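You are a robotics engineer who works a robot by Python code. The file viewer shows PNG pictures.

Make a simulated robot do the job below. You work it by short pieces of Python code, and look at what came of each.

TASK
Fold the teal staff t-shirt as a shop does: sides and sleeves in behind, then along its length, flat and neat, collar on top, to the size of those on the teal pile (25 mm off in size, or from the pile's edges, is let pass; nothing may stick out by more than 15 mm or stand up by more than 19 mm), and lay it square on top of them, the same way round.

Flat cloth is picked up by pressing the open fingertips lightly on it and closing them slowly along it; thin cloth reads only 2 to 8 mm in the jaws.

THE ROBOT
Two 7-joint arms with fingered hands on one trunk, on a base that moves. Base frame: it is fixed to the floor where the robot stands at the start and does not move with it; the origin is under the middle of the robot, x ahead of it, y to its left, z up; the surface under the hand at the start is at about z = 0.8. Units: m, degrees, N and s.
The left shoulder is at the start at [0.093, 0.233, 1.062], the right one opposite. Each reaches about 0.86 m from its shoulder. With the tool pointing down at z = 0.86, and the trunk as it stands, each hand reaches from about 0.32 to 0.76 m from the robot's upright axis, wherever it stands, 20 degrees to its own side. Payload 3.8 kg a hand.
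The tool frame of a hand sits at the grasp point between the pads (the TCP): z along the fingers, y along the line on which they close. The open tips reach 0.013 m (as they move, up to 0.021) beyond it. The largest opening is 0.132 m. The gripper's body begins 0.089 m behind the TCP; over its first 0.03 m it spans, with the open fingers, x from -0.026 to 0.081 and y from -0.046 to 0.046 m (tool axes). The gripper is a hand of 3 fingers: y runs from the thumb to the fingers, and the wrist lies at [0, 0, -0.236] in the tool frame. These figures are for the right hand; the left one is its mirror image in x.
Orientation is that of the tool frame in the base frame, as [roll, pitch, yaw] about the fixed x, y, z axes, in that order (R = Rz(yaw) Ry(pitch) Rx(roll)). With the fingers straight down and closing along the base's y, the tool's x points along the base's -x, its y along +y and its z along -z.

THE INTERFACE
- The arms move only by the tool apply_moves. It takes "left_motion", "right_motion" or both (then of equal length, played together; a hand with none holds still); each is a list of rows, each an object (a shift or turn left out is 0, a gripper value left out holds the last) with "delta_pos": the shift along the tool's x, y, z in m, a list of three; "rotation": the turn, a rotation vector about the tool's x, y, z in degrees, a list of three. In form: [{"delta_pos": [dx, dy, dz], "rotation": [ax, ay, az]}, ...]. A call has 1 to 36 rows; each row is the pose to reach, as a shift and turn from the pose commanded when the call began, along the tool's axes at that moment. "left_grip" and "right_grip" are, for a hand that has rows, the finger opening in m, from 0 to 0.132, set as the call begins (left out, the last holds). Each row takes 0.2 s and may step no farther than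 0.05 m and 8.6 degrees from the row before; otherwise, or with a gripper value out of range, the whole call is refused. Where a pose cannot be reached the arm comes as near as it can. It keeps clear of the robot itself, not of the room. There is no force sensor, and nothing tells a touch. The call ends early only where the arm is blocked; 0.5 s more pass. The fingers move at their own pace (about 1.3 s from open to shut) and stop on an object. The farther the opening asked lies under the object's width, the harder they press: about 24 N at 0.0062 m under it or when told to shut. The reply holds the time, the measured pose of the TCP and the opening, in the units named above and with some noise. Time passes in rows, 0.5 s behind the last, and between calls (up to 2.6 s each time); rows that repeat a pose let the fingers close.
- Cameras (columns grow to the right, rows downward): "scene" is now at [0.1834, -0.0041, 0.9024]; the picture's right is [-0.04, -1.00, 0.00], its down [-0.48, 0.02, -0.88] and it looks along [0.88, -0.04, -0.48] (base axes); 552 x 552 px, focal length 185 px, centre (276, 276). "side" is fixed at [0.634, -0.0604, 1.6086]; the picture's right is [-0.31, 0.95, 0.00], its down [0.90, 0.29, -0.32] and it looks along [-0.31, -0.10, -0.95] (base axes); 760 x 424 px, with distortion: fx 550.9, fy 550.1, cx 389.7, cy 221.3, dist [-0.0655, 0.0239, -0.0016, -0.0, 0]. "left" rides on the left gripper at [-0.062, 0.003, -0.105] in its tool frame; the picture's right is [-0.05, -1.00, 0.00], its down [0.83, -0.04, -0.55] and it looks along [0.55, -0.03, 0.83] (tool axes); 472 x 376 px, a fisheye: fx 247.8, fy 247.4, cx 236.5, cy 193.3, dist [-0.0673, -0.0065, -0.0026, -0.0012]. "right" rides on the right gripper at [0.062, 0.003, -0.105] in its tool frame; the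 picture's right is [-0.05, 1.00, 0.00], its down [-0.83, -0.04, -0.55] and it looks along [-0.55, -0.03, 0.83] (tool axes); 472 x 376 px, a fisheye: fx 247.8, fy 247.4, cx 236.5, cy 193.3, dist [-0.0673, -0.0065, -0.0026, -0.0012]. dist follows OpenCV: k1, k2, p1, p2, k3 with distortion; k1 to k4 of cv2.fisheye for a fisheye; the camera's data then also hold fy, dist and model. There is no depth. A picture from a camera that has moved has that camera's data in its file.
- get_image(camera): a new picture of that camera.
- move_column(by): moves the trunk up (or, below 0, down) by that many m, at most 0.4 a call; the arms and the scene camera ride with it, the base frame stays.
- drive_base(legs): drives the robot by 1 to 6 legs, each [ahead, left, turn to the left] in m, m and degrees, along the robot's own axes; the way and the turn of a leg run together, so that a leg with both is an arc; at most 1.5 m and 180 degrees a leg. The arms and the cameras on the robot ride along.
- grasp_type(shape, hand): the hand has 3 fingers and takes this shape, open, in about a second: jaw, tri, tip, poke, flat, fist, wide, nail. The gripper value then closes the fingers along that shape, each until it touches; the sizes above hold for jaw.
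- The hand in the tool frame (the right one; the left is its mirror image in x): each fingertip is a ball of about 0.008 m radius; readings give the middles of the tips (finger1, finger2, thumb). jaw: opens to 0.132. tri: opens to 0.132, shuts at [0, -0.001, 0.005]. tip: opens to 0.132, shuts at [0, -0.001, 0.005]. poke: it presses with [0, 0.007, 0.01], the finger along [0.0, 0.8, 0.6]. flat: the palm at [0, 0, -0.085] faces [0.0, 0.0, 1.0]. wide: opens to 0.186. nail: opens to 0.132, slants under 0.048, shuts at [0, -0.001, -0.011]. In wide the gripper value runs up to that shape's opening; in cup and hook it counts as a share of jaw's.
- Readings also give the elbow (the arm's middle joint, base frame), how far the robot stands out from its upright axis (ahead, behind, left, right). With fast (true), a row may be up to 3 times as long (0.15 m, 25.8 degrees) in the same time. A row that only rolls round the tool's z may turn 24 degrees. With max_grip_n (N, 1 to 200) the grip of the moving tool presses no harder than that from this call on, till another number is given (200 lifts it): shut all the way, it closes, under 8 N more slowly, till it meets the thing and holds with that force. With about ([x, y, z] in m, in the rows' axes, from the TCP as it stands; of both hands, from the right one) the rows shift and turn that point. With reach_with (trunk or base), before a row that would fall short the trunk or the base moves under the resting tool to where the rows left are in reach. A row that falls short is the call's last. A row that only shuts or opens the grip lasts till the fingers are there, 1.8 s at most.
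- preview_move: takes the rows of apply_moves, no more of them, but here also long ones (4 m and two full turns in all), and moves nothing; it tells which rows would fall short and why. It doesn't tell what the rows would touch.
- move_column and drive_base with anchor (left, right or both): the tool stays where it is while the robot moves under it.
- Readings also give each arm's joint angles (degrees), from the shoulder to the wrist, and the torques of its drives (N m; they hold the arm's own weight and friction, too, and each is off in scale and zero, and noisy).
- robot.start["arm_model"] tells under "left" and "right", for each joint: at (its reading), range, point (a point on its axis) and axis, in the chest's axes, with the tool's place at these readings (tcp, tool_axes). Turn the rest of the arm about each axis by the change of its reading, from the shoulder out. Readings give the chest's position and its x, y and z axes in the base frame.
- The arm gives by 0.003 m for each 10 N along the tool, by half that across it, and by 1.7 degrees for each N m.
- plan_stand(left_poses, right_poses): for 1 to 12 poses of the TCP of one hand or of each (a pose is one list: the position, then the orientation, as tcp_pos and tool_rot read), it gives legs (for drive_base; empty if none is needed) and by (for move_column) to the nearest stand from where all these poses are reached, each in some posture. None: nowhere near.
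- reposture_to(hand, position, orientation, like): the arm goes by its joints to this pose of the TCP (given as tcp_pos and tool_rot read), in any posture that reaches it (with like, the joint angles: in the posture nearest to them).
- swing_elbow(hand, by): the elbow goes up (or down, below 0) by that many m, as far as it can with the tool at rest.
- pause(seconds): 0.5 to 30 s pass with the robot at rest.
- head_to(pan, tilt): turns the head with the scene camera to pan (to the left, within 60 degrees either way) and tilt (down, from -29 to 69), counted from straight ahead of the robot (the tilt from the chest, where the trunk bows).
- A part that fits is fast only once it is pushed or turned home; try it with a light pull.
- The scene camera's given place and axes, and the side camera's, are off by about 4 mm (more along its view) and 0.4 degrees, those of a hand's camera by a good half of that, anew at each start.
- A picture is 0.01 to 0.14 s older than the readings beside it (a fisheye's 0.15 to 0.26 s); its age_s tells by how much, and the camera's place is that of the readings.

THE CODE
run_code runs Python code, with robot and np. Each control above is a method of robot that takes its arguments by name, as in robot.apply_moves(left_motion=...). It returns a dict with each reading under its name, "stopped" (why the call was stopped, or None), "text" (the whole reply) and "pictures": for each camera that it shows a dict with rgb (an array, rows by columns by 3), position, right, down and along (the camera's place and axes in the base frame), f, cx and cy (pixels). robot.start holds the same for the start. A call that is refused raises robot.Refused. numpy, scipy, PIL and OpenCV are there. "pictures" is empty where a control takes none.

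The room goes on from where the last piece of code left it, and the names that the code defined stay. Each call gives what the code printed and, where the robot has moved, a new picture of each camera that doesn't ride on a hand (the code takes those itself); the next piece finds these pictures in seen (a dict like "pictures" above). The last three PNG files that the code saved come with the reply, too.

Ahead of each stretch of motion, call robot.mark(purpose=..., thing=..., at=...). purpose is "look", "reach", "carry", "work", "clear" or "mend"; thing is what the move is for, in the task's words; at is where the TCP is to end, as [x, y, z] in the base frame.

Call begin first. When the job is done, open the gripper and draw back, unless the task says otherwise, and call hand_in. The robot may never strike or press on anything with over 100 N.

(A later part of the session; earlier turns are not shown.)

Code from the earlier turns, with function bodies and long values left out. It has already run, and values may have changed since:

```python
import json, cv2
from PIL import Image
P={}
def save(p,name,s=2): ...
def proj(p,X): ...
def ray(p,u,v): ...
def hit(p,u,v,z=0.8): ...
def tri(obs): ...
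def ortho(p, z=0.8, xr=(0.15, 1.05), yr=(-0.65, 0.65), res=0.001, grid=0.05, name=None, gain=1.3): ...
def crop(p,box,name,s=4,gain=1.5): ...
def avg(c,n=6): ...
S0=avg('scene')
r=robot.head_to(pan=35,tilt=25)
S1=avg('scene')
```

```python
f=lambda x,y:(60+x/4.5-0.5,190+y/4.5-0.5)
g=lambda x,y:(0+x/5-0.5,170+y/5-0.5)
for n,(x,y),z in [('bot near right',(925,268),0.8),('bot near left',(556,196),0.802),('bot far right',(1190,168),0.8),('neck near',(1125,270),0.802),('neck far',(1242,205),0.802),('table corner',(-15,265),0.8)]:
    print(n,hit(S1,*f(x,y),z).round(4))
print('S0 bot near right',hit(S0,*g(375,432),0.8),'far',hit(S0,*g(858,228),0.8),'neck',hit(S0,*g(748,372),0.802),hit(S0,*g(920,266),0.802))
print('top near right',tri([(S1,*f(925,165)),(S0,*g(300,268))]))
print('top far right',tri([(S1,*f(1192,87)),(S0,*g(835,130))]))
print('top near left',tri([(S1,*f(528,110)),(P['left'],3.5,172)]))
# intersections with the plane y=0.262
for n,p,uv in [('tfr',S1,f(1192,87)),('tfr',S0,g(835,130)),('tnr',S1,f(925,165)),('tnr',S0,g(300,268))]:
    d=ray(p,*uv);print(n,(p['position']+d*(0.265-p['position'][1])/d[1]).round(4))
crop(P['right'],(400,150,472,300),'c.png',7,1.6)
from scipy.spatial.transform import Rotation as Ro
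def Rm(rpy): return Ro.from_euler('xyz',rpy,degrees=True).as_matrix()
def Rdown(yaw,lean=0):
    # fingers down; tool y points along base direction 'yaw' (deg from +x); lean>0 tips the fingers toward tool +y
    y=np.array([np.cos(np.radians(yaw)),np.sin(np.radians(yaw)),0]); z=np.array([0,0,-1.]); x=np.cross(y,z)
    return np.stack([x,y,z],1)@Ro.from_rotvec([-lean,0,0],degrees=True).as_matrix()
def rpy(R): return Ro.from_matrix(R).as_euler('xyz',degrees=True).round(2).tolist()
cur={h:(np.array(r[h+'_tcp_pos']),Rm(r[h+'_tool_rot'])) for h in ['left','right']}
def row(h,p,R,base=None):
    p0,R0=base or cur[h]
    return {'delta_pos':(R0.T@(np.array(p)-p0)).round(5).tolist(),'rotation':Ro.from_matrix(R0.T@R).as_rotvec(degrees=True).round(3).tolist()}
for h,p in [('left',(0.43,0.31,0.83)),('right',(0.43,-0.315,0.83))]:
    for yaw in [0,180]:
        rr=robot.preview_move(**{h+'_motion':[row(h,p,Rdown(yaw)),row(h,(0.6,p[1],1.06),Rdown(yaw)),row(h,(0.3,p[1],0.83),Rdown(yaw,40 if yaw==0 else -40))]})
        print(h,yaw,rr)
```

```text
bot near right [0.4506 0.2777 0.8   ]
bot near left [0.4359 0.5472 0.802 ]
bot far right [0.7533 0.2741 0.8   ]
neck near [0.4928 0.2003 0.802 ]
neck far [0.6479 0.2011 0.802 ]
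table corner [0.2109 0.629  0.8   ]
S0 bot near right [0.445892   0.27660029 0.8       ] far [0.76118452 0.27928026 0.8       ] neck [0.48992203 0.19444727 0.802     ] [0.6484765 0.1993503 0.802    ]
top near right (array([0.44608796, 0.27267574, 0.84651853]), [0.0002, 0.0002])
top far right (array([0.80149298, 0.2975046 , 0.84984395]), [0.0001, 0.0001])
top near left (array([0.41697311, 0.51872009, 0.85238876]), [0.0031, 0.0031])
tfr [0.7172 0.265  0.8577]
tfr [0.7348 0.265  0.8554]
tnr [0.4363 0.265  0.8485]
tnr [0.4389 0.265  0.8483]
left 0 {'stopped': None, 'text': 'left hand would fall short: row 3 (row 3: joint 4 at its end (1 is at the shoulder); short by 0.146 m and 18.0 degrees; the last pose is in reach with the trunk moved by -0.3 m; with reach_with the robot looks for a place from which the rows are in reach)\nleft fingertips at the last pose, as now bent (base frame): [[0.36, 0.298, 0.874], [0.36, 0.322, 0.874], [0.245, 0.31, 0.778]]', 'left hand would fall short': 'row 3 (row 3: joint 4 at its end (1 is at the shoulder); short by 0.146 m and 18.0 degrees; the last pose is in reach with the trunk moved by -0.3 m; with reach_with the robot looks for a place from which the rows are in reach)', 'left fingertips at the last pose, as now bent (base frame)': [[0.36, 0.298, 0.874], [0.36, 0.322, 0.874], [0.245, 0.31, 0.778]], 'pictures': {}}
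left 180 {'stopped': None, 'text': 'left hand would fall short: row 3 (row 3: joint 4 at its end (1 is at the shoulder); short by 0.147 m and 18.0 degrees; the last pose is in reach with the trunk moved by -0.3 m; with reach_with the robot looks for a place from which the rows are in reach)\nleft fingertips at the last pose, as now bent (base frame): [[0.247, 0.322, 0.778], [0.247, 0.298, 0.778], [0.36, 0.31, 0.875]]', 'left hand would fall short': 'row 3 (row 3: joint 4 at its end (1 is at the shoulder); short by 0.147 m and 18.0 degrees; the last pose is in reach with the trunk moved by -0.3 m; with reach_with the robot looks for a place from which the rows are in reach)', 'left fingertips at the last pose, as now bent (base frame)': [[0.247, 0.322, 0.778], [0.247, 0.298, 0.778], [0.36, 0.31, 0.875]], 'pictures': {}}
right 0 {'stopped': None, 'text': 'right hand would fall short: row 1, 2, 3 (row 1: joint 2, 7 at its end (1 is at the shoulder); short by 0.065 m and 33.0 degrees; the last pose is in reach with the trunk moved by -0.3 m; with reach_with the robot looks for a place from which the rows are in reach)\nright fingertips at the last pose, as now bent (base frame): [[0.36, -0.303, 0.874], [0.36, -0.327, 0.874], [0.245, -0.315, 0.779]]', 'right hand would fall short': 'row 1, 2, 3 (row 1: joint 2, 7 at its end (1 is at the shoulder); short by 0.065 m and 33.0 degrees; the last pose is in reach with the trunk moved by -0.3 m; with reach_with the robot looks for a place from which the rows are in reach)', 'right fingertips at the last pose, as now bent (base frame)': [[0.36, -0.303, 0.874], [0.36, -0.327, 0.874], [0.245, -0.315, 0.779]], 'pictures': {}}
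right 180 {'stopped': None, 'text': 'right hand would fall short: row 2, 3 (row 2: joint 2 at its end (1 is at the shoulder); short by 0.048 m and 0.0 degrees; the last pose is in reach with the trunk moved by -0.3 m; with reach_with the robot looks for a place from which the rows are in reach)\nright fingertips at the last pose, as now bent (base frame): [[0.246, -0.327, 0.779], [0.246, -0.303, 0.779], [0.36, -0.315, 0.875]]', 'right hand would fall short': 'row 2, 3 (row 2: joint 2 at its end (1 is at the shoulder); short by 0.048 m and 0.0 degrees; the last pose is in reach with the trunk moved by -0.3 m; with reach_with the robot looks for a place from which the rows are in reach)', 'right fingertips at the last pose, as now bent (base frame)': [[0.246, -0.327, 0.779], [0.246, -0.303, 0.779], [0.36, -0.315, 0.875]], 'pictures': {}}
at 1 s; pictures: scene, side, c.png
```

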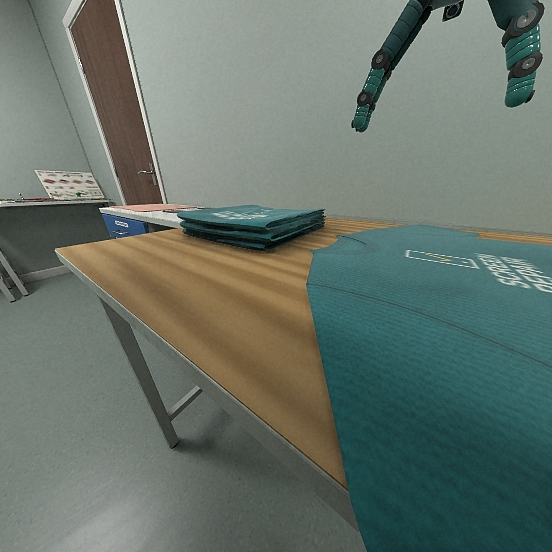

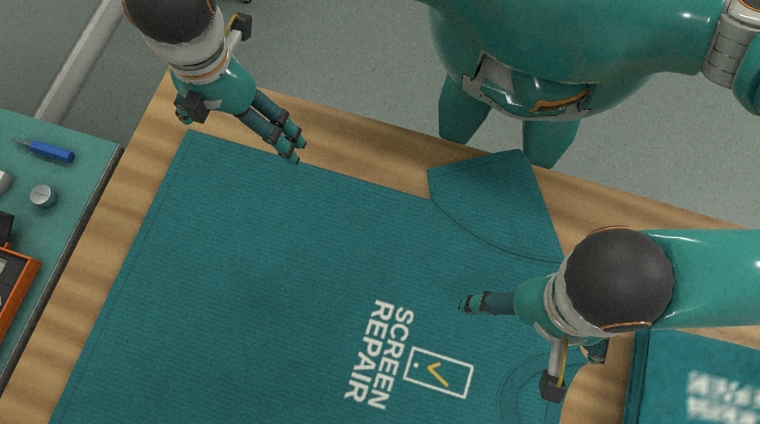

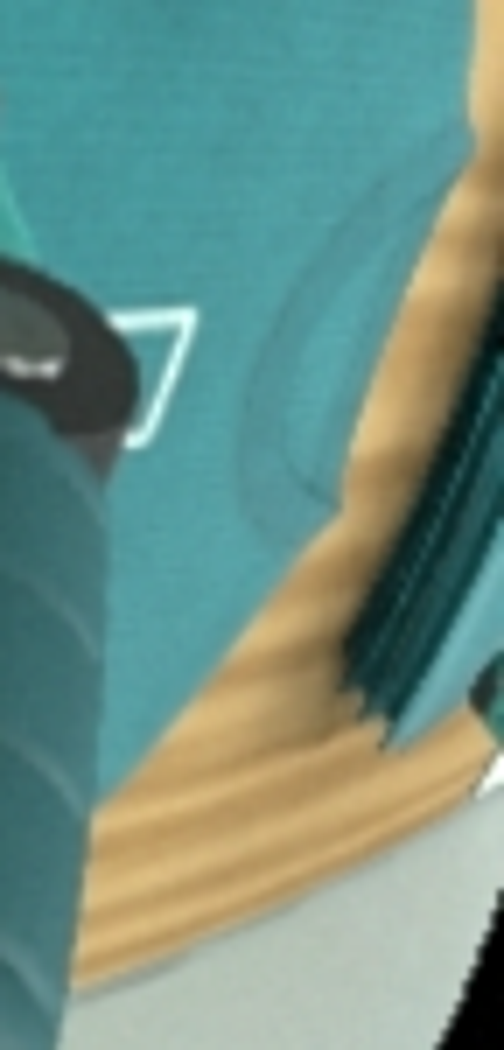

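```python
from scipy.optimize import least_squares
AM=robot.start['arm_model']
def fk_c(h,q):
    m=AM[h]; R=np.eye(3); t=np.zeros(3); el=None
    for i in range(7):
        a=np.array(m['axis'][i]); p=np.array(m['point'][i])
        if i==3: el=R@p+t
        Ri=Ro.from_rotvec(a/np.linalg.norm(a)*np.radians(q[i]-m['at'][i])).as_matrix()
        t=R@(p-Ri@p)+t; R=R@Ri
    return R@np.array(m['tcp'])+t, R@np.array(m['tool_axes']).T, el
def chest(r): return np.array(r['chest position']),np.array(r['chest axes']).T
CH0=chest(robot.start)
def fk(h,q,ch):
    p,R,e=fk_c(h,q); return ch[0]+ch[1]@p, ch[1]@R, ch[0]+ch[1]@e
for h in AM: print(fk(h,AM[h]['at'],CH0))
def ik(h,p,R,q0,ch,marg=3,w=0.0003):
    rg=np.array(AM[h]['range']); lo=rg[:,0]+marg; hi=rg[:,1]-marg
    q0=np.clip(q0,lo+1e-3,hi-1e-3)
    def res(q):
        a,B,e=fk(h,q,ch)
        return np.r_[(a-p)*10,Ro.from_matrix(B@R.T).as_rotvec()*3,w*(q-q0)]
    s=least_squares(res,q0,bounds=(lo,hi),x_scale=50,max_nfev=60)
    a,B,e=fk(h,s.x,ch)
    return s.x,np.linalg.norm(a-p),np.degrees(np.linalg.norm(Ro.from_matrix(B@R.T).as_rotvec())),e
np.set_printoptions(precision=3,suppress=True,linewidth=160)
for h,s in [('left',1),('right',-1)]:
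  for yaw in [0,180]:
    q=np.array(AM[h]['at']); print(h,yaw)
    sg=1 if yaw==0 else -1
    for x,z,l,yw in [(0.43,0.9,0,(90+yaw)/2 if yaw else 45),(0.43,0.815,0,yaw),(0.6,1.06,25,yaw),(0.37,0.82,20,yaw),(0.63,0.815,0,yaw),(0.39,1.06,0,yaw),(0.39,1.06,20,yaw),(0.63,0.82,-15,yaw)]:
        q,e1,e2,el=ik(h,np.array([x,s*0.315,z]),Rdown(yw,l*sg),q,CH0)
        print('  ',x,z,l,q.round(0),round(e1,3),round(e2,1),el)
```

```text
(array([0.49951232, 0.0659    , 0.99954238]), array([[-1.0000026 , -0.00140026, -0.00447758],
       [-0.0014    ,  1.        , -0.0054    ],
       [ 0.00447758, -0.00539986, -1.0000026 ]]), array([0.37500204, 0.3337    , 1.18409273]))
(array([ 0.38014227, -0.3324    ,  0.99783003]), array([[-1.000013  ,  0.00428446, -0.00219509],
       [ 0.0043    ,  1.        ,  0.0038    ],
       [ 0.00219509,  0.00379639, -1.000013  ]]), array([ 0.11272662, -0.4603    ,  1.27292669]))
left 0
   0.43 0.9 0 [122.  99. -84. 122. -74.  87. -86.] 0.0 0.0 [0.214 0.522 1.144]
   0.43 0.815 0 [ 113.   96.  -89.  124.  -84.   75. -129.] 0.0 0.0 [0.226 0.522 1.123]
   0.6 1.06 25 [ 134.   86.  -78.   94.  -85.   88. -141.] 0.0 0.0 [0.27  0.478 1.176]
   0.37 0.82 20 [ -63.  107.   83.  141. -106.   62. -115.] 0.01 1.4 [0.129 0.545 1.135]
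   0.63 0.815 0 [ -63.  144.   87.   73.  -76.   74. -153.] 0.035 5.1 [0.302 0.441 1.106]
   0.39 1.06 0 [ -38.  122.  103.  106.  -61.  112. -130.] 0.0 0.0 [0.195 0.506 1.173]
   0.39 1.06 20 [ -35.  112.  105.  122.  -70.  100. -127.] 0.0 0.0 [0.145 0.533 1.159]
   0.63 0.82 -15 [ -63.  144.   88.   70.  -71.   84. -157.] 0.07 10.5 [0.302 0.441 1.107]
left 180
   0.43 0.9 0 [124.  99. -87. 122. -74.  87.   4.] 0.0 0.0 [0.213 0.521 1.146]
   0.43 0.815 0 [116.  96. -93. 124. -83.  74.  51.] 0.0 0.0 [0.226 0.52  1.128]
   0.6 1.06 25 [137.  86. -82.  94. -84.  87.  39.] 0.0 0.0 [0.267 0.478 1.181]
   0.37 0.82 20 [ -63.  107.   83.  141. -106.   62.   65.] 0.01 1.4 [0.129 0.545 1.135]
   0.63 0.815 0 [-63. 144.  87.  73. -76.  74.  27.] 0.035 5.1 [0.302 0.441 1.106]
   0.39 1.06 0 [-38. 122. 103. 106. -61. 112.  50.] 0.0 0.0 [0.195 0.506 1.173]
   0.39 1.06 20 [-35. 112. 105. 122. -70. 100.  53.] 0.0 0.0 [0.145 0.533 1.159]
   0.63 0.82 -15 [-63. 144.  88.  70. -71.  84.  23.] 0.07 10.5 [0.302 0.441 1.107]
right 0
   0.43 0.9 0 [ 11. 144.  10. 115. -47.  59. 165.] 0.0 0.0 [ 0.19  -0.428  1.274]
   0.43 0.815 0 [  0. 144.  -7. 112. -23.  37. 169.] 0.043 14.9 [ 0.215 -0.435  1.251]
   0.6 1.06 25 [  8. 144.  11.  80. -26.  56. 169.] 0.05 15.8 [ 0.197 -0.427  1.27 ]
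   0.37 0.82 20 [ 22. 144. -35. 139. -32.   2. 169.] 0.038 13.3 [ 0.151 -0.447  1.275]
   0.63 0.815 0 [-42. 144.  43.  68. -34.  58. 169.] 0.066 17.9 [ 0.292 -0.435  1.155]
   0.39 1.06 0 [ 36. 144. -12.  96. -26.  84. 169.] 0.073 19.1 [ 0.115 -0.442  1.288]
   0.39 1.06 20 [ 58. 144. -28. 110. -29.  65. 169.] 0.069 19.9 [ 0.054 -0.459  1.275]
   0.63 0.82 -15 [-49. 144.  54.  60. -41.  74. 169.] 0.093 21.3 [ 0.298 -0.436  1.137]
right 180
   0.43 0.9 0 [  9. 139.  15. 115. -52.  63.  79.] 0.0 0.0 [ 0.19  -0.448  1.256]
   0.43 0.815 0 [-10. 138.  22. 117. -62.  52.  40.] 0.0 0.0 [ 0.228 -0.451  1.225]
   0.6 1.06 25 [ -1. 144.  36.  84. -56.  66.  27.] 0.0 0.0 [ 0.22  -0.418  1.262]
   0.37 0.82 20 [ -63.  107.   83.  141. -106.   62.   65.] 0.01 1.5 [ 0.129 -0.545  1.135]
   0.63 0.815 0 [-63. 144.  87.  73. -76.  74.  27.] 0.035 5.1 [ 0.302 -0.441  1.106]
   0.39 1.06 0 [-38. 122. 103. 106. -61. 112.  50.] 0.0 0.0 [ 0.195 -0.506  1.173]
   0.39 1.06 20 [-35. 112. 105. 122. -70. 100.  53.] 0.0 0.0 [ 0.145 -0.533  1.159]
   0.63 0.82 -15 [-63. 144.  88.  70. -71.  84.  23.] 0.07 10.5 [ 0.303 -0.441  1.107]
at 1 s; pictures: none, as the robot has not moved
```

```python
from scipy.spatial.transform import Slerp
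H=['left','right']
last=r
def sync(r):
    global cur,last
    last=r
    cur={h:(np.array(r[h+'_tcp_pos']),Rm(r[h+'_tool_rot'])) for h in H}
def show(r,full=False):
    print('t',r['time'],'stopped',r['stopped'],'base',r['robot x, y, heading'],'chest',r['chest position'])
    for h in H:
        print(' ',h,r[h+'_tcp_pos'],r[h+'_tool_rot'],'w',r[h+'_grip_width'],'err',((np.array(r[h+'_tcp_pos'])-cur[h][0])*1000).round(1))
        print('     q',r[h+'_joint angles'],'tq',r[h+'_joint torques'],'tips',r[h+'_fingertips'])
    if r['stopped'] or 'short' in r['text'] or full: print(r['text'])
def path(h,wps,n,ease=True):
    # wps: list of (p,R); evenly through them by length, eased at both ends
    pts=[cur[h]]+[(np.array(p,float),R) for p,R in wps]
    d=[0]
    for a,b in zip(pts[:-1],pts[1:]):
        d.append(d[-1]+max(np.linalg.norm(b[0]-a[0]),0.002*np.degrees(Ro.from_matrix(a[1].T@b[1]).magnitude()),1e-6))
    d=np.array(d)/d[-1]
    s=np.arange(1,n+1)/n
    if ease: s=0.5*s+0.5*(3*s**2-2*s**3)
    sl=Slerp(d,Ro.from_matrix([p[1] for p in pts])); s=np.clip(s,0,1)
    return [(np.array([np.interp(t,d,[p[0][i] for p in pts]) for i in range(3)]),sl(t).as_matrix()) for t in s]
def rows(tr): return {h+'_motion':[row(h,p,R) for p,R in tr[h]] for h in tr}
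def prev(tr):
    t=robot.preview_move(**rows(tr))['text']; print('\n'.join(l for l in t.split('\n') if 'fingertips' not in l)); return t
def run(tr,grip=None,quiet=False,**kw):
    global last
    a=rows(tr)
    if grip is not None:
        for h in tr:
            gv=grip.get(h) if isinstance(grip,dict) else grip
            if gv is not None: a[h+'_grip']=gv
    r=robot.apply_moves(**a,**kw); last=r
    for h in tr: cur[h]=tr[h][-1]
    if not quiet or r['stopped']: show(r)
    if r['stopped']: sync(r)
    return r
robot.mark(purpose="reach",thing="near side of the t-shirt, at shoulder and hem",at=[0.424,0.135,0.87])
r=robot.drive_base(legs=[[0,-0.17,0]]); sync(r); show(r)
tr={'left':path('left',[((0.424,0.135,0.87),Rdown(180))],14),'right':path('right',[((0.424,-0.483,0.87),Rdown(180))],14)}
t=prev(tr)
```

```text
t 3.7 stopped None base [0.0013, -0.173, -0.2] chest [0.0465, -0.1702, 1.0492]
  left [0.4996, -0.1049, 0.9997] [-179.7, -0.2, -180.0] w 0.1319 err [0. 0. 0.]
     q [136.1, 53.7, -77.6, 92.1, -67.6, 97.7, -19.8] tq [14.66, 3.82, 5.09, -1.02, 0.03, 0.01, -0.06] tips [[-0.0122, 0.0741, 0.0047], [0.0111, 0.0737, 0.0052], [0.0003, -0.0743, 0.0037]]
  right [0.3795, -0.5031, 0.9984] [179.8, -0.1, 179.7] w 0.1319 err [0. 0. 0.]
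     q [39.5, 138.7, -0.7, 117.4, -43.6, 78.4, 119.5] tq [3.99, 8.19, 5.72, -2.99, 0.02, 0.14, 0.01] tips [[0.0125, 0.074, 0.0048], [-0.0121, 0.0742, 0.0052], [0.0004, -0.0754, 0.004]]
every row is in reach
at 4 s; pictures: scene, side
```

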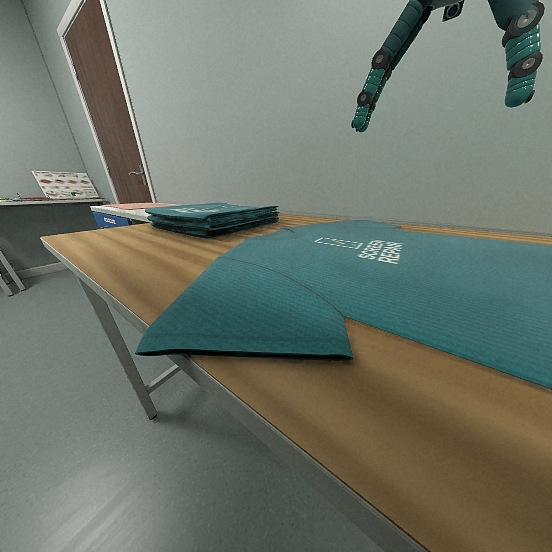

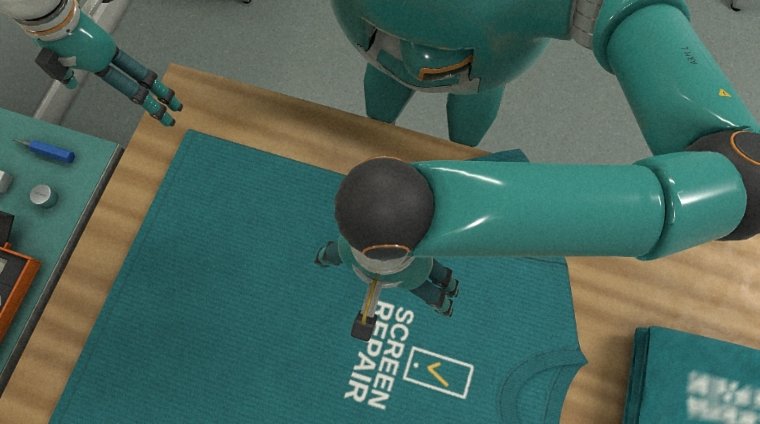

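```python
Y={'left':0.135,'right':-0.483}
def wp(h,x,z,l=0,yaw=180,dy=0): return (np.array([x,Y[h]+dy,z]),Rdown(yaw,-l))   # l>0: fingers point ahead
seq=[(0.424,0.87,0),(0.424,0.815,0),(0.47,0.9,5),(0.60,1.06,20),(0.48,0.94,20),(0.37,0.825,15),(0.36,0.87,10),(0.635,0.87,0),(0.635,0.815,0),(0.40,1.06,0),(0.52,0.94,0),(0.635,0.825,-10),(0.64,0.825,-20)]
t=prev({h:[wp(h,*s) for s in seq] for h in H})
print(wp('left',0.4,0.8,20)[1])
ortho(seen['side'],xr=(0.15,0.85),yr=(-0.6,0.55),name='o1.png');
```

```text
left hand would fall short: row 8, 9, 10, 12, 13 (row 8: joint 2 at its end (1 is at the shoulder); short by 0.043 m and 2.0 degrees; the last pose is in reach with the trunk moved by -0.05 m; with reach_with the robot looks for a place from which the rows are in reach)
right hand would fall short: row 8, 9, 10, 12, 13 (row 8: joint 2 at its end (1 is at the shoulder); short by 0.042 m and 2.0 degrees; the last pose is in reach with the trunk moved by -0.1 m; with reach_with the robot looks for a place from which the rows are in reach)
[[-0.    -0.94   0.342]
 [-1.     0.    -0.   ]
 [ 0.    -0.342 -0.94 ]]
at 4 s; pictures: scene, side, o1.png
```

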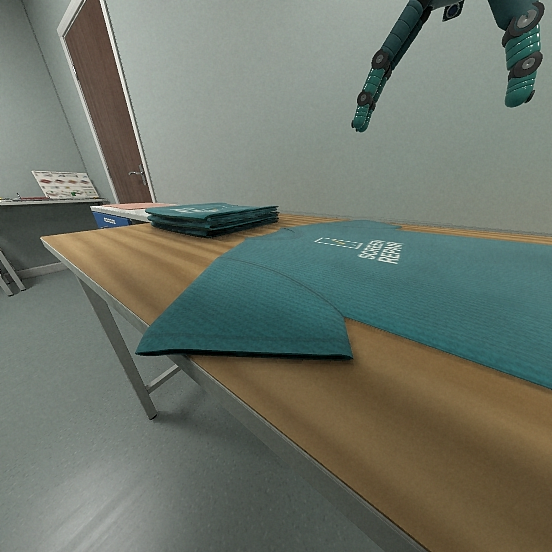

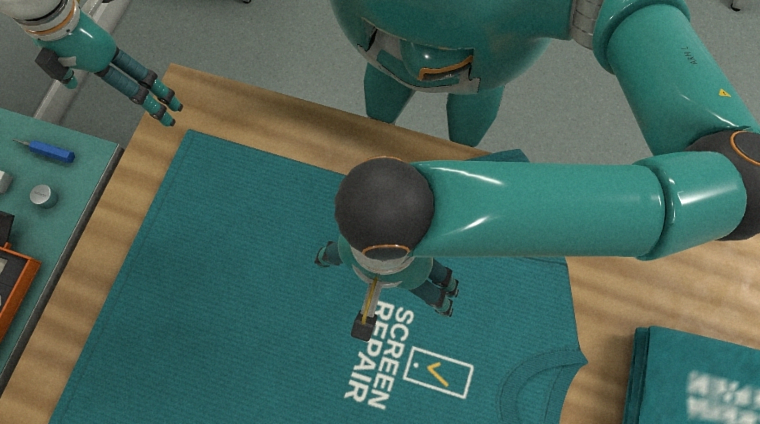

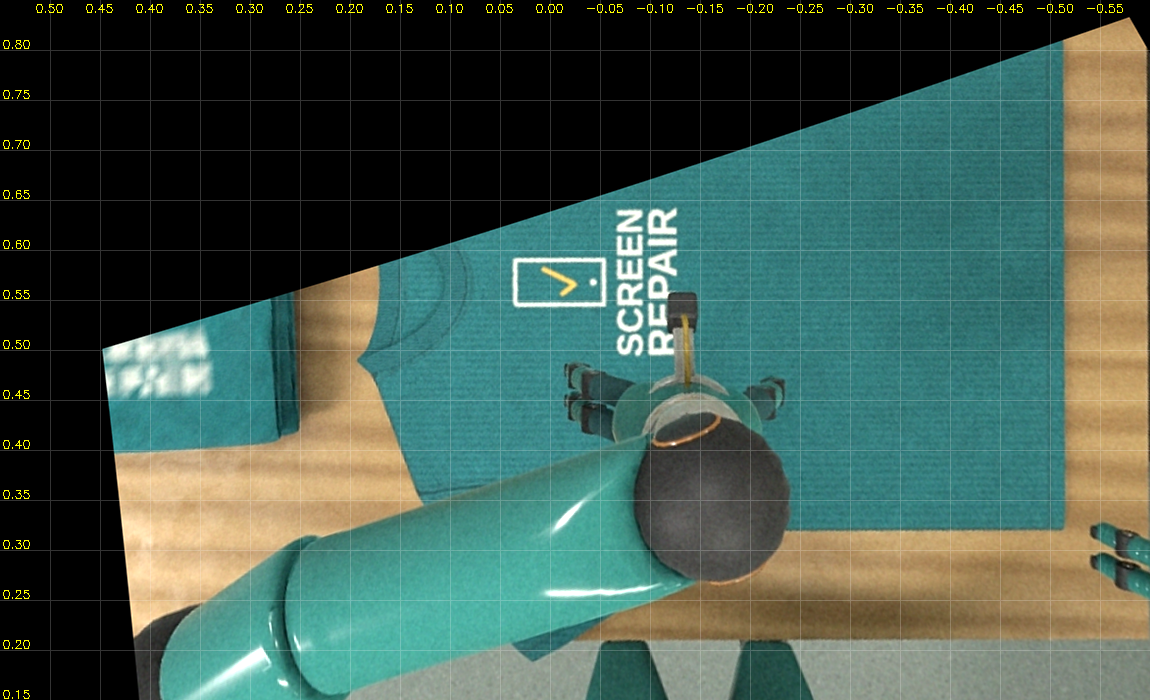

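```python
def ikstep(h,p,R,q,ch,it=60,qpref=None):
    rg=np.array(AM[h]['range']); q=np.array(q,float)
    for i in range(it):
        a,B,e=fk(h,q,ch); err=np.r_[p-a,0.3*Ro.from_matrix(R@B.T).as_rotvec()]
        if np.linalg.norm(err)<1e-4 and (qpref is None or i>20): break
        J=np.zeros((6,7))
        for k in range(7):
            dq=q.copy();dq[k]+=0.1;a2,B2,_=fk(h,dq,ch)
            J[:,k]=np.r_[a2-a,0.3*Ro.from_matrix(B2@B.T).as_rotvec()]/np.radians(0.1)
        Ji=J.T@np.linalg.inv(J@J.T+1e-4*np.eye(6))
        dq=np.degrees(Ji@err)
        if qpref is not None and i<20: dq+=(np.eye(7)-Ji@J)@(np.array(qpref)-q)*0.3
        dq*=min(1,8/max(abs(dq).max(),1e-9))
        q=np.clip(q+dq,rg[:,0]+2,rg[:,1]-2)
    a,B,e=fk(h,q,ch)
    return q,np.linalg.norm(a-p),np.degrees(Ro.from_matrix(B@R.T).magnitude()),e
ch=chest(last)
for qp in [[116,96,-93,124,-83,74,51],[90,80,-70,124,-90,90,51],[70,70,-60,124,-90,100,51]]:
    q=np.array(qp,float);print(qp)
    for s in [(0.424,0.9,0)]+seq:
        q,e1,e2,el=ikstep('right',*wp('right',*s),q,ch,qpref=qp if s[1]==0.9 and s[2]==0 else None)
        if s==(0.424,0.9,0): qg=q.copy()
        print('  ',s,q.round(0),round(e1,3),round(e2,1),el)
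    q0=np.array(last['right_joint angles'])
    print([fk('right',q0+(qg-q0)*t,ch)[0].round(3).tolist() for t in np.linspace(0,1,6)])
```

```text
[116, 96, -93, 124, -83, 74, 51]
   (0.424, 0.9, 0) [125.  99. -87. 123. -74.  86.  50.] 0.0 0.0 [ 0.21  -0.692  1.148]
   (0.424, 0.87, 0) [122.  99. -89. 124. -77.  82.  50.] 0.0 0.0 [ 0.214 -0.693  1.142]
   (0.424, 0.815, 0) [116.  97. -93. 125. -84.  74.  52.] 0.0 0.0 [ 0.224 -0.691  1.129]
   (0.47, 0.9, 5) [125.  96. -87. 117. -78.  83.  48.] 0.0 0.0 [ 0.229 -0.684  1.147]
   (0.6, 1.06, 20) [136.  83. -80.  88. -81.  91.  36.] 0.0 0.0 [ 0.282 -0.636  1.183]
   (0.48, 0.94, 20) [127. 103. -84. 127. -86.  78.  53.] 0.0 0.0 [ 0.191 -0.698  1.151]
   (0.37, 0.825, 15) [ 116.  113.  -94.  142. -101.   66.   64.] 0.043 6.1 [ 0.136 -0.715  1.137]
   (0.36, 0.87, 10) [122. 114. -88. 142. -86.  76.  58.] 0.02 3.2 [ 0.132 -0.714  1.142]
   (0.635, 0.87, 0) [121.  67. -90.  67. -76.  86.  26.] 0.0 0.0 [ 0.354 -0.586  1.118]
   (0.635, 0.815, 0) [116.  66. -91.  68. -77.  80.  26.] 0.0 0.0 [ 0.358 -0.587  1.095]
   (0.4, 1.06, 0) [143.  98. -79. 112. -59. 110.  51.] 0.0 0.0 [ 0.207 -0.681  1.182]
   (0.52, 0.94, 0) [129.  86. -87.  99. -72.  92.  40.] 0.0 0.0 [ 0.275 -0.653  1.156]
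   (0.635, 0.825, -10) [117.  57. -92.  50. -72.  92.  17.] 0.0 0.0 [ 0.384 -0.543  1.087]
   (0.64, 0.825, -20) [116.  40. -91.  17. -73. 106.   1.] 0.007 0.8 [ 0.412 -0.46   1.057]
[[0.38, -0.503, 0.999], [0.379, -0.539, 0.984], [0.383, -0.547, 0.956], [0.395, -0.532, 0.927], [0.409, -0.506, 0.907], [0.424, -0.483, 0.9]]
[90, 80, -70, 124, -90, 90, 51]
   (0.424, 0.9, 0) [100.  98. -59. 122. -75.  92.  51.] 0.0 0.0 [ 0.216 -0.697  1.12 ]
   (0.424, 0.87, 0) [ 97.  97. -61. 124. -78.  88.  52.] 0.0 0.0 [ 0.217 -0.698  1.113]
   (0.424, 0.815, 0) [ 92.  96. -64. 125. -85.  81.  53.] 0.0 0.0 [ 0.222 -0.699  1.097]
   (0.47, 0.9, 5) [101.  94. -59. 117. -81.  90.  49.] 0.0 0.0 [ 0.235 -0.69   1.112]
   (0.6, 1.06, 20) [119.  79. -55.  88. -90. 102.  37.] 0.0 0.0 [ 0.304 -0.635  1.141]
   (0.48, 0.94, 20) [101. 101. -54. 126. -87.  82.  53.] 0.0 0.0 [ 0.198 -0.702  1.13 ]
   (0.37, 0.825, 15) [ 82. 113. -58. 142. -98.  64.  64.] 0.039 5.5 [ 0.137 -0.712  1.146]
   (0.36, 0.87, 10) [ 85. 115. -50. 142. -82.  73.  58.] 0.015 2.3 [ 0.131 -0.71   1.154]
   (0.635, 0.87, 0) [104.  63. -57.  67. -95. 100.  27.] 0.0 0.0 [ 0.36  -0.589  1.056]
   (0.635, 0.815, 0) [ 99.  62. -58.  68. -96.  95.  27.] 0.0 0.0 [ 0.357 -0.592  1.031]
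   (0.4, 1.06, 0) [126.  96. -58. 112. -60. 113.  54.] 0.003 0.7 [ 0.221 -0.682  1.163]
   (0.52, 0.94, 0) [114.  84. -67.  98. -77.  99.  42.] 0.0 0.0 [ 0.283 -0.658  1.123]
   (0.635, 0.825, -10) [110.  56. -75.  49. -84.  99.  18.] 0.0 0.0 [ 0.384 -0.547  1.061]
   (0.64, 0.825, -20) [114.  40. -77.  17. -86. 108.   2.] 0.007 0.9 [ 0.412 -0.462  1.053]
[[0.38, -0.503, 0.999], [0.378, -0.532, 0.984], [0.382, -0.541, 0.959], [0.392, -0.533, 0.934], [0.407, -0.511, 0.912], [0.424, -0.483, 0.9]]
[70, 70, -60, 124, -90, 100, 51]
   (0.424, 0.9, 0) [ 85.  94. -39. 122. -77.  97.  53.] 0.0 0.0 [ 0.222 -0.699  1.092]
   (0.424, 0.87, 0) [ 81.  94. -41. 123. -80.  93.  53.] 0.0 0.0 [ 0.221 -0.701  1.084]
   (0.424, 0.815, 0) [ 76.  92. -44. 124. -87.  87.  53.] 0.0 0.0 [ 0.222 -0.703  1.066]
   (0.47, 0.9, 5) [ 86.  90. -40. 116. -83.  97.  50.] 0.0 0.0 [ 0.242 -0.691  1.08 ]
   (0.6, 1.06, 20) [111.  75. -40.  87. -97. 108.  37.] 0.0 0.0 [ 0.32  -0.628  1.113]
   (0.48, 0.94, 20) [ 83.  97. -33. 125. -88.  87.  53.] 0.0 0.0 [ 0.206 -0.704  1.105]
   (0.37, 0.825, 15) [ 58. 115. -34. 142. -96.  62.  65.] 0.032 4.4 [ 0.138 -0.708  1.155]
   (0.36, 0.87, 10) [ 61. 117. -27. 142. -80.  69.  57.] 0.007 1.1 [ 0.128 -0.703  1.172]
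   (0.635, 0.87, 0) [  98.   59.  -43.   66. -104.  107.   26.] 0.0 0.0 [ 0.364 -0.581  1.028]
   (0.635, 0.815, 0) [  93.   58.  -44.   67. -105.  101.   26.] 0.0 0.0 [ 0.358 -0.585  1.002]
   (0.4, 1.06, 0) [125.  96. -57. 112. -60. 113.  54.] 0.004 0.9 [ 0.222 -0.682  1.162]
   (0.52, 0.94, 0) [113.  84. -66.  98. -77.  99.  42.] 0.0 0.0 [ 0.284 -0.658  1.121]
   (0.635, 0.825, -10) [110.  56. -74.  49. -84.  99.  18.] 0.0 0.0 [ 0.384 -0.547  1.06 ]
   (0.64, 0.825, -20) [114.  40. -76.  17. -87. 108.   2.] 0.007 0.9 [ 0.412 -0.462  1.052]
[[0.38, -0.503, 0.999], [0.378, -0.527, 0.983], [0.382, -0.536, 0.96], [0.392, -0.53, 0.936], [0.406, -0.512, 0.914], [0.424, -0.483, 0.9]]
at 4 s; pictures: none, as the robot has not moved
```

```python
robot.mark(purpose="reach",thing="near side of the t-shirt, at shoulder and hem",at=[0.424,-0.483,0.845])
r=robot.reposture_to(hand='right',position=[0.424,-0.483,0.91],orientation=rpy(Rdown(180)),like=[112,98,-72,122,-74,89,50]); sync(r); show(r)
tr={'left':path('left',[((0.44,0.10,0.91),Rdown(165)),((0.424,0.135,0.845),Rdown(180))],14),'right':path('right',[((0.424,-0.483,0.845),Rdown(180))],14)}
t=prev(tr)
if 'every row' in t:
    r=run(tr,grip=0.046)
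    PL=avg('left',3);PR=avg('right',3)
    save(PL,'l.png');save(PR,'r.png')
    a=ortho(PL,xr=(0.25,0.7),yr=(-0.1,0.25),res=0.0006);b=ortho(PR,xr=(0.25,0.7),yr=(-0.6,-0.25),res=0.0006)
    Image.fromarray(np.hstack([a,b])).save('o.png')
```

```text
t 6.7 stopped None base [0.0013, -0.1734, -0.2] chest [0.0465, -0.1714, 1.049]
  left [0.4991, -0.1064, 0.9996] [-179.7, -0.3, -180.0] w 0.1319 err [0. 0. 0.]
     q [136.1, 53.7, -77.6, 92.1, -67.6, 97.7, -19.8] tq [15.0, 4.27, 5.15, -1.11, -0.01, 0.11, -0.06] tips [[-0.0122, 0.0741, 0.0047], [0.0111, 0.0737, 0.0052], [0.0003, -0.0743, 0.0037]]
  right [0.4239, -0.4832, 0.9102] [-180.0, 0.0, -90.1] w 0.1319 err [0. 0. 0.]
     q [109.4, 98.3, -66.8, 122.2, -73.5, 91.4, 51.0] tq [6.98, 4.49, 8.14, -1.65, -0.02, 0.1, -0.08] tips [[0.0125, 0.074, 0.0048], [-0.0121, 0.0742, 0.0052], [0.0004, -0.0754, 0.004]]
every row is in reach
Traceback (most recent call last):
  File "code10", line 7, in <module>
    r=run(tr,grip=0.046)
  File "code7", line 36, in run
    r=robot.apply_moves(**a,**kw); last=r
Refused: row 7 steps farther than a row can; nothing moved
at 7 s; pictures: scene, side
```

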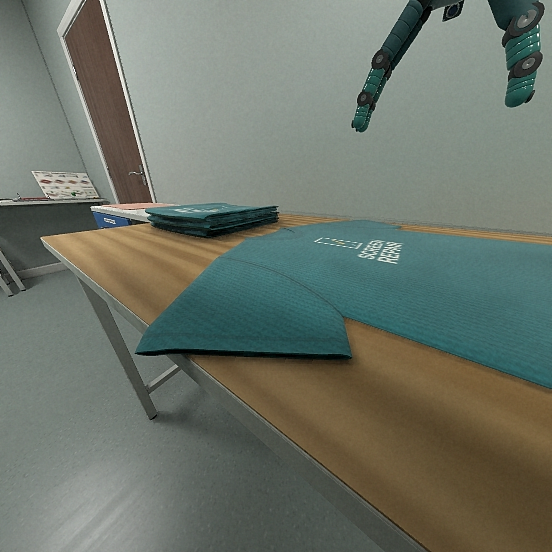

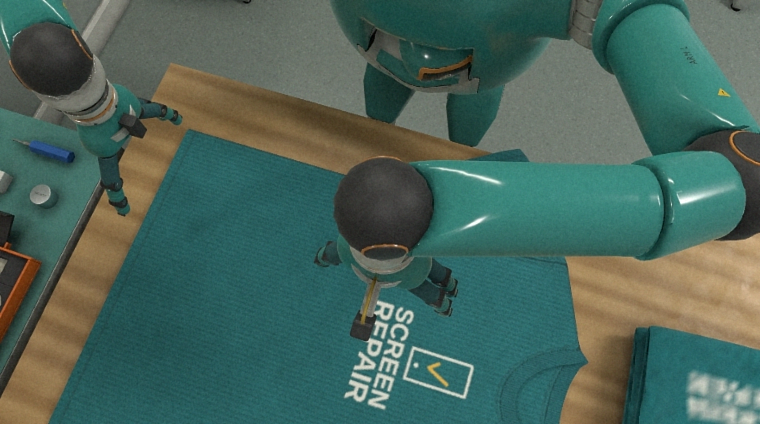

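```python
tr={'left':path('left',[((0.44,0.10,0.91),Rdown(160)),((0.424,0.135,0.845),Rdown(180))],16),'right':path('right',[((0.424,-0.483,0.845),Rdown(180))],16)}
r=run(tr,grip=0.046)
PL=avg('left',3);PR=avg('right',3)
Image.fromarray(np.hstack([cv2.resize(p['rgb'],None,fx=1.7,fy=1.7,interpolation=cv2.INTER_CUBIC) for p in (PL,PR)])).save('lr.png')
a=ortho(PL,xr=(0.25,0.7),yr=(-0.1,0.25),res=0.0006);b=ortho(PR,xr=(0.25,0.7),yr=(-0.6,-0.25),res=0.0006)
Image.fromarray(np.hstack([a,b])).save('o.png')
```

```text
t 10.4 stopped None base [0.0013, -0.1734, -0.2] chest [0.0464, -0.1714, 1.049]
  left [0.4242, 0.1354, 0.8452] [179.9, 0.0, -89.8] w 0.0449 err [0.2 0.4 0.2]
     q [118.6, 97.5, -89.5, 124.9, -80.0, 78.8, 52.4] tq [8.4, 2.55, 4.7, -0.62, 0.02, 0.23, -0.08] tips [[-0.0124, 0.03, 0.0048], [0.0119, 0.0297, 0.0043], [0.0004, -0.0325, 0.0038]]
  right [0.4239, -0.4832, 0.845] [180.0, 0.0, -89.7] w 0.0454 err [-0.1 -0.2  0. ]
     q [101.6, 97.2, -70.1, 124.5, -80.9, 82.7, 51.7] tq [7.7, 4.87, 7.81, -0.71, 0.06, 0.15, 0.0] tips [[0.0123, 0.0312, 0.0053], [-0.0114, 0.0305, 0.0052], [0.0, -0.0317, 0.0045]]
at 10 s; pictures: scene, side, lr.png, o.png
```

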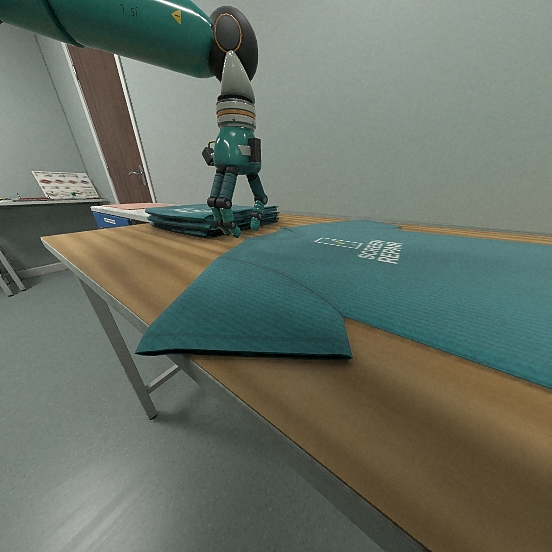

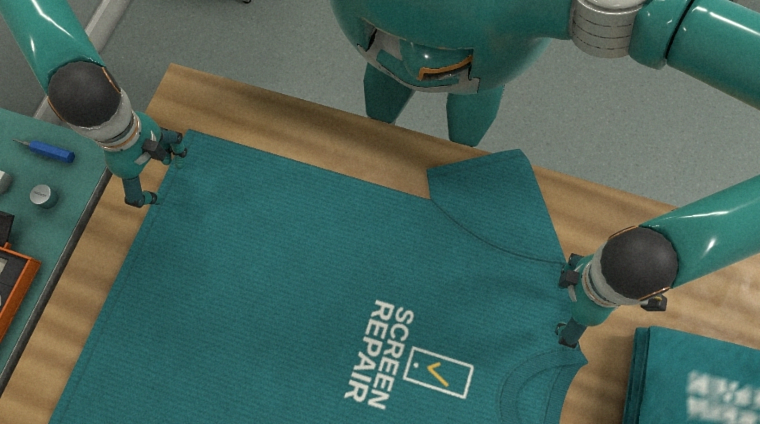

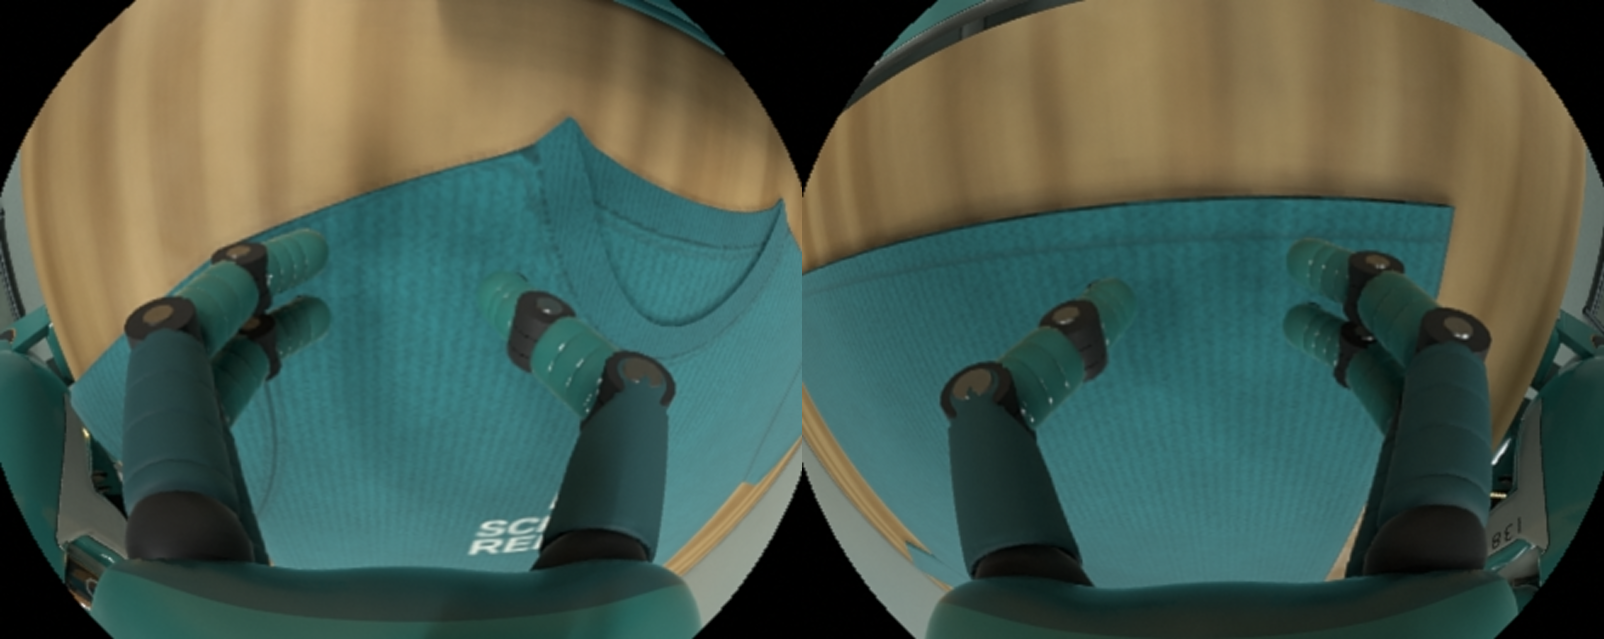

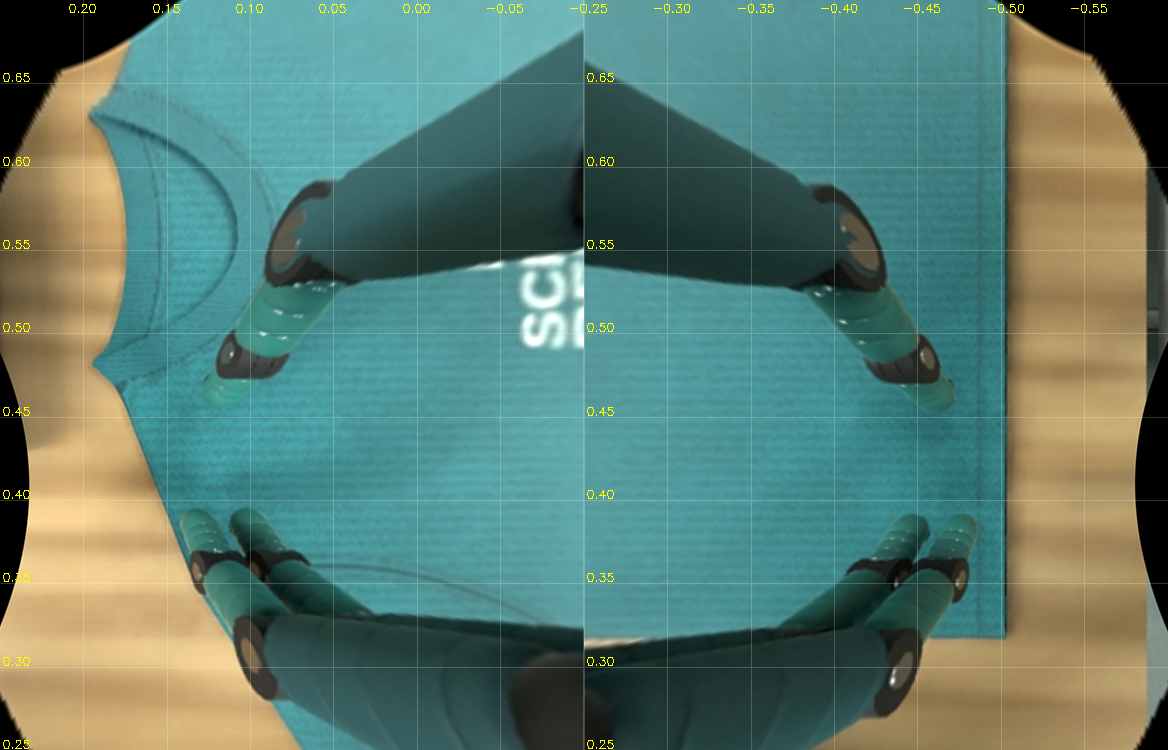

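```python
G={'left':np.array([0.421,0.128]),'right':np.array([0.423,-0.480])}
robot.mark(purpose="reach",thing="near side of the t-shirt, at shoulder and hem",at=[0.423,-0.480,0.813])
tr={h:path(h,[((*G[h],0.83),Rdown(180)),((*G[h],0.816),Rdown(180))],5) for h in H}
r=run(tr)
def hands(name='lr.png',n=2,gain=1.3):
    global PL,PR
    PL=avg('left',n);PR=avg('right',n)
    Image.fromarray(np.clip(np.hstack([cv2.resize(p['rgb'],None,fx=1.7,fy=1.7,interpolation=cv2.INTER_CUBIC) for p in (PL,PR)])*gain,0,255).astype(np.uint8)).save(name)
hands()
```

```text
t 11.8 stopped None base [0.0013, -0.1734, -0.2] chest [0.0463, -0.1715, 1.0487]
  left [0.4215, 0.1278, 0.8168] [179.9, 0.0, -89.8] w 0.045 err [ 0.5 -0.2  0.8]
     q [119.0, 95.6, -95.0, 126.1, -83.4, 74.2, 54.8] tq [7.68, 2.44, 4.31, -0.11, 0.07, 0.01, -0.07] tips [[-0.0124, 0.03, 0.0048], [0.0117, 0.0315, 0.005], [0.0004, -0.0325, 0.0038]]
  right [0.4232, -0.4805, 0.816] [180.0, 0.0, -89.8] w 0.0454 err [ 0.2 -0.5  0. ]
     q [98.4, 95.8, -71.5, 125.1, -84.5, 79.4, 53.0] tq [7.2, 5.22, 7.35, -0.74, -0.01, 0.11, -0.06] tips [[0.0123, 0.0312, 0.0053], [-0.0114, 0.0305, 0.0052], [0.0, -0.0317, 0.0045]]
at 12 s; pictures: scene, side, lr.png
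```

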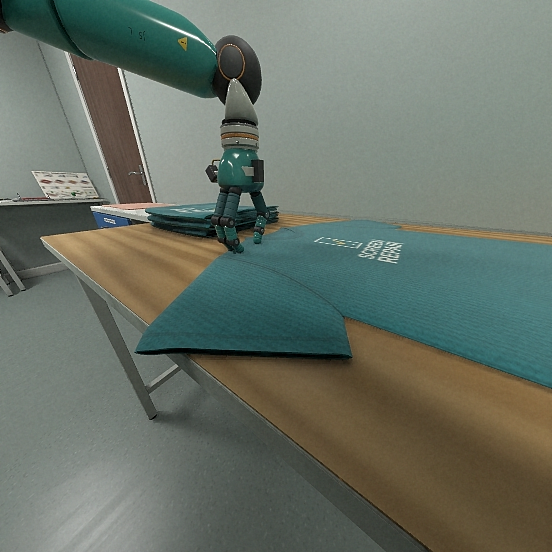

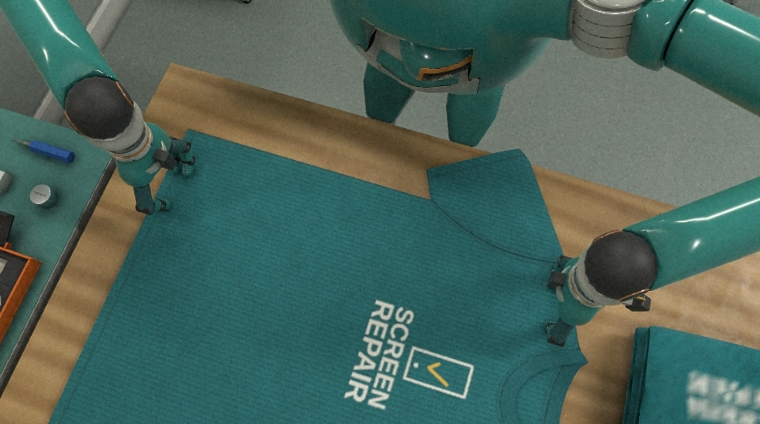

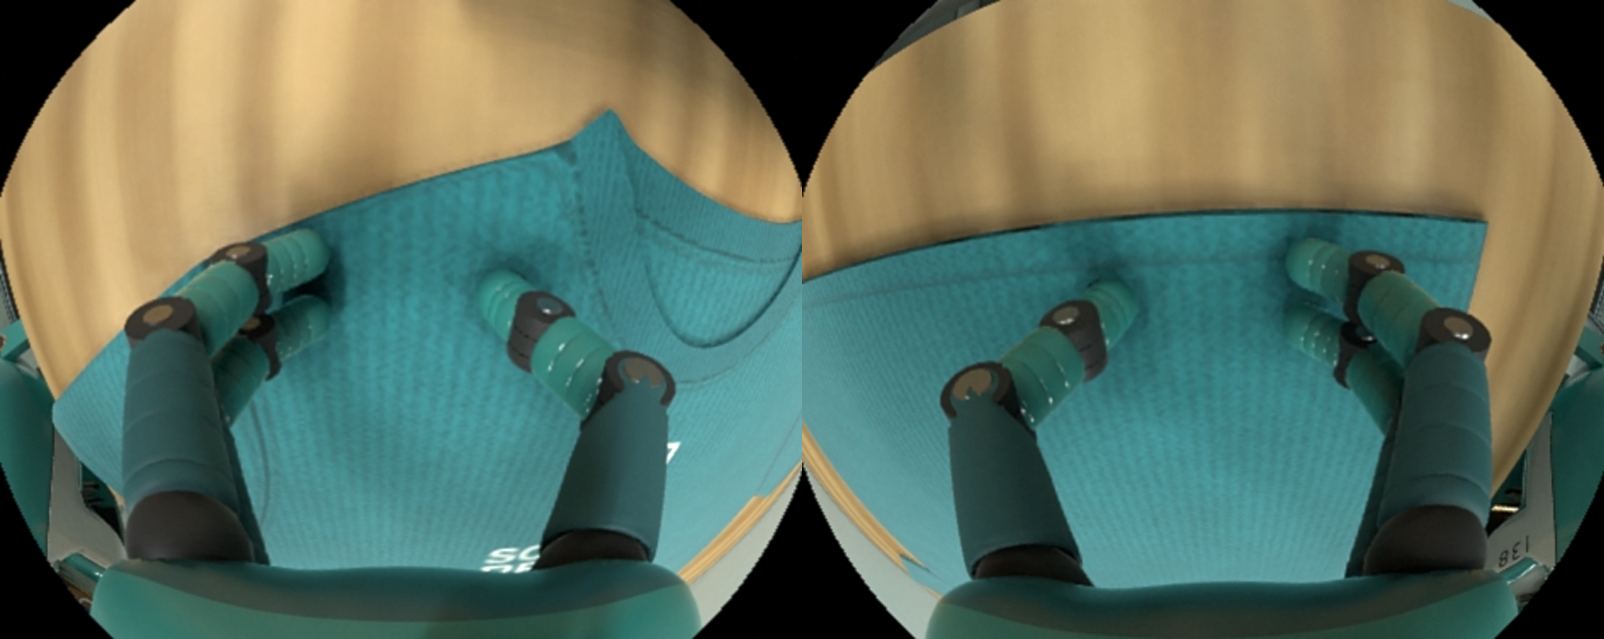

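```python
ZG={'left':0.8145,'right':0.812}
r=run({h:path(h,[((*G[h],ZG[h]),Rdown(180))],1) for h in H})
hands()
```

```text
t 12.4 stopped None base [0.0013, -0.1734, -0.2] chest [0.046, -0.1713, 1.0488]
  left [0.4214, 0.128, 0.8165] [179.9, -0.1, -89.9] w 0.0454 err [0.4 0.  2. ]
     q [118.9, 95.5, -95.0, 126.0, -83.4, 74.1, 54.7] tq [7.19, 2.37, 3.92, 0.19, 0.08, -0.01, -0.05] tips [[-0.0124, 0.03, 0.0048], [0.0117, 0.0315, 0.005], [0.0004, -0.0325, 0.0038]]
  right [0.4231, -0.4802, 0.8147] [180.0, 0.1, -89.8] w 0.046 err [ 0.1 -0.2  2.7]
     q [98.2, 95.7, -71.5, 125.0, -84.7, 79.2, 53.0] tq [5.82, 4.45, 5.13, -0.3, 0.08, 0.01, -0.01] tips [[0.0123, 0.0312, 0.0053], [-0.0114, 0.0305, 0.0052], [0.0, -0.0317, 0.0045]]
at 12 s; pictures: scene, side, lr.png
```

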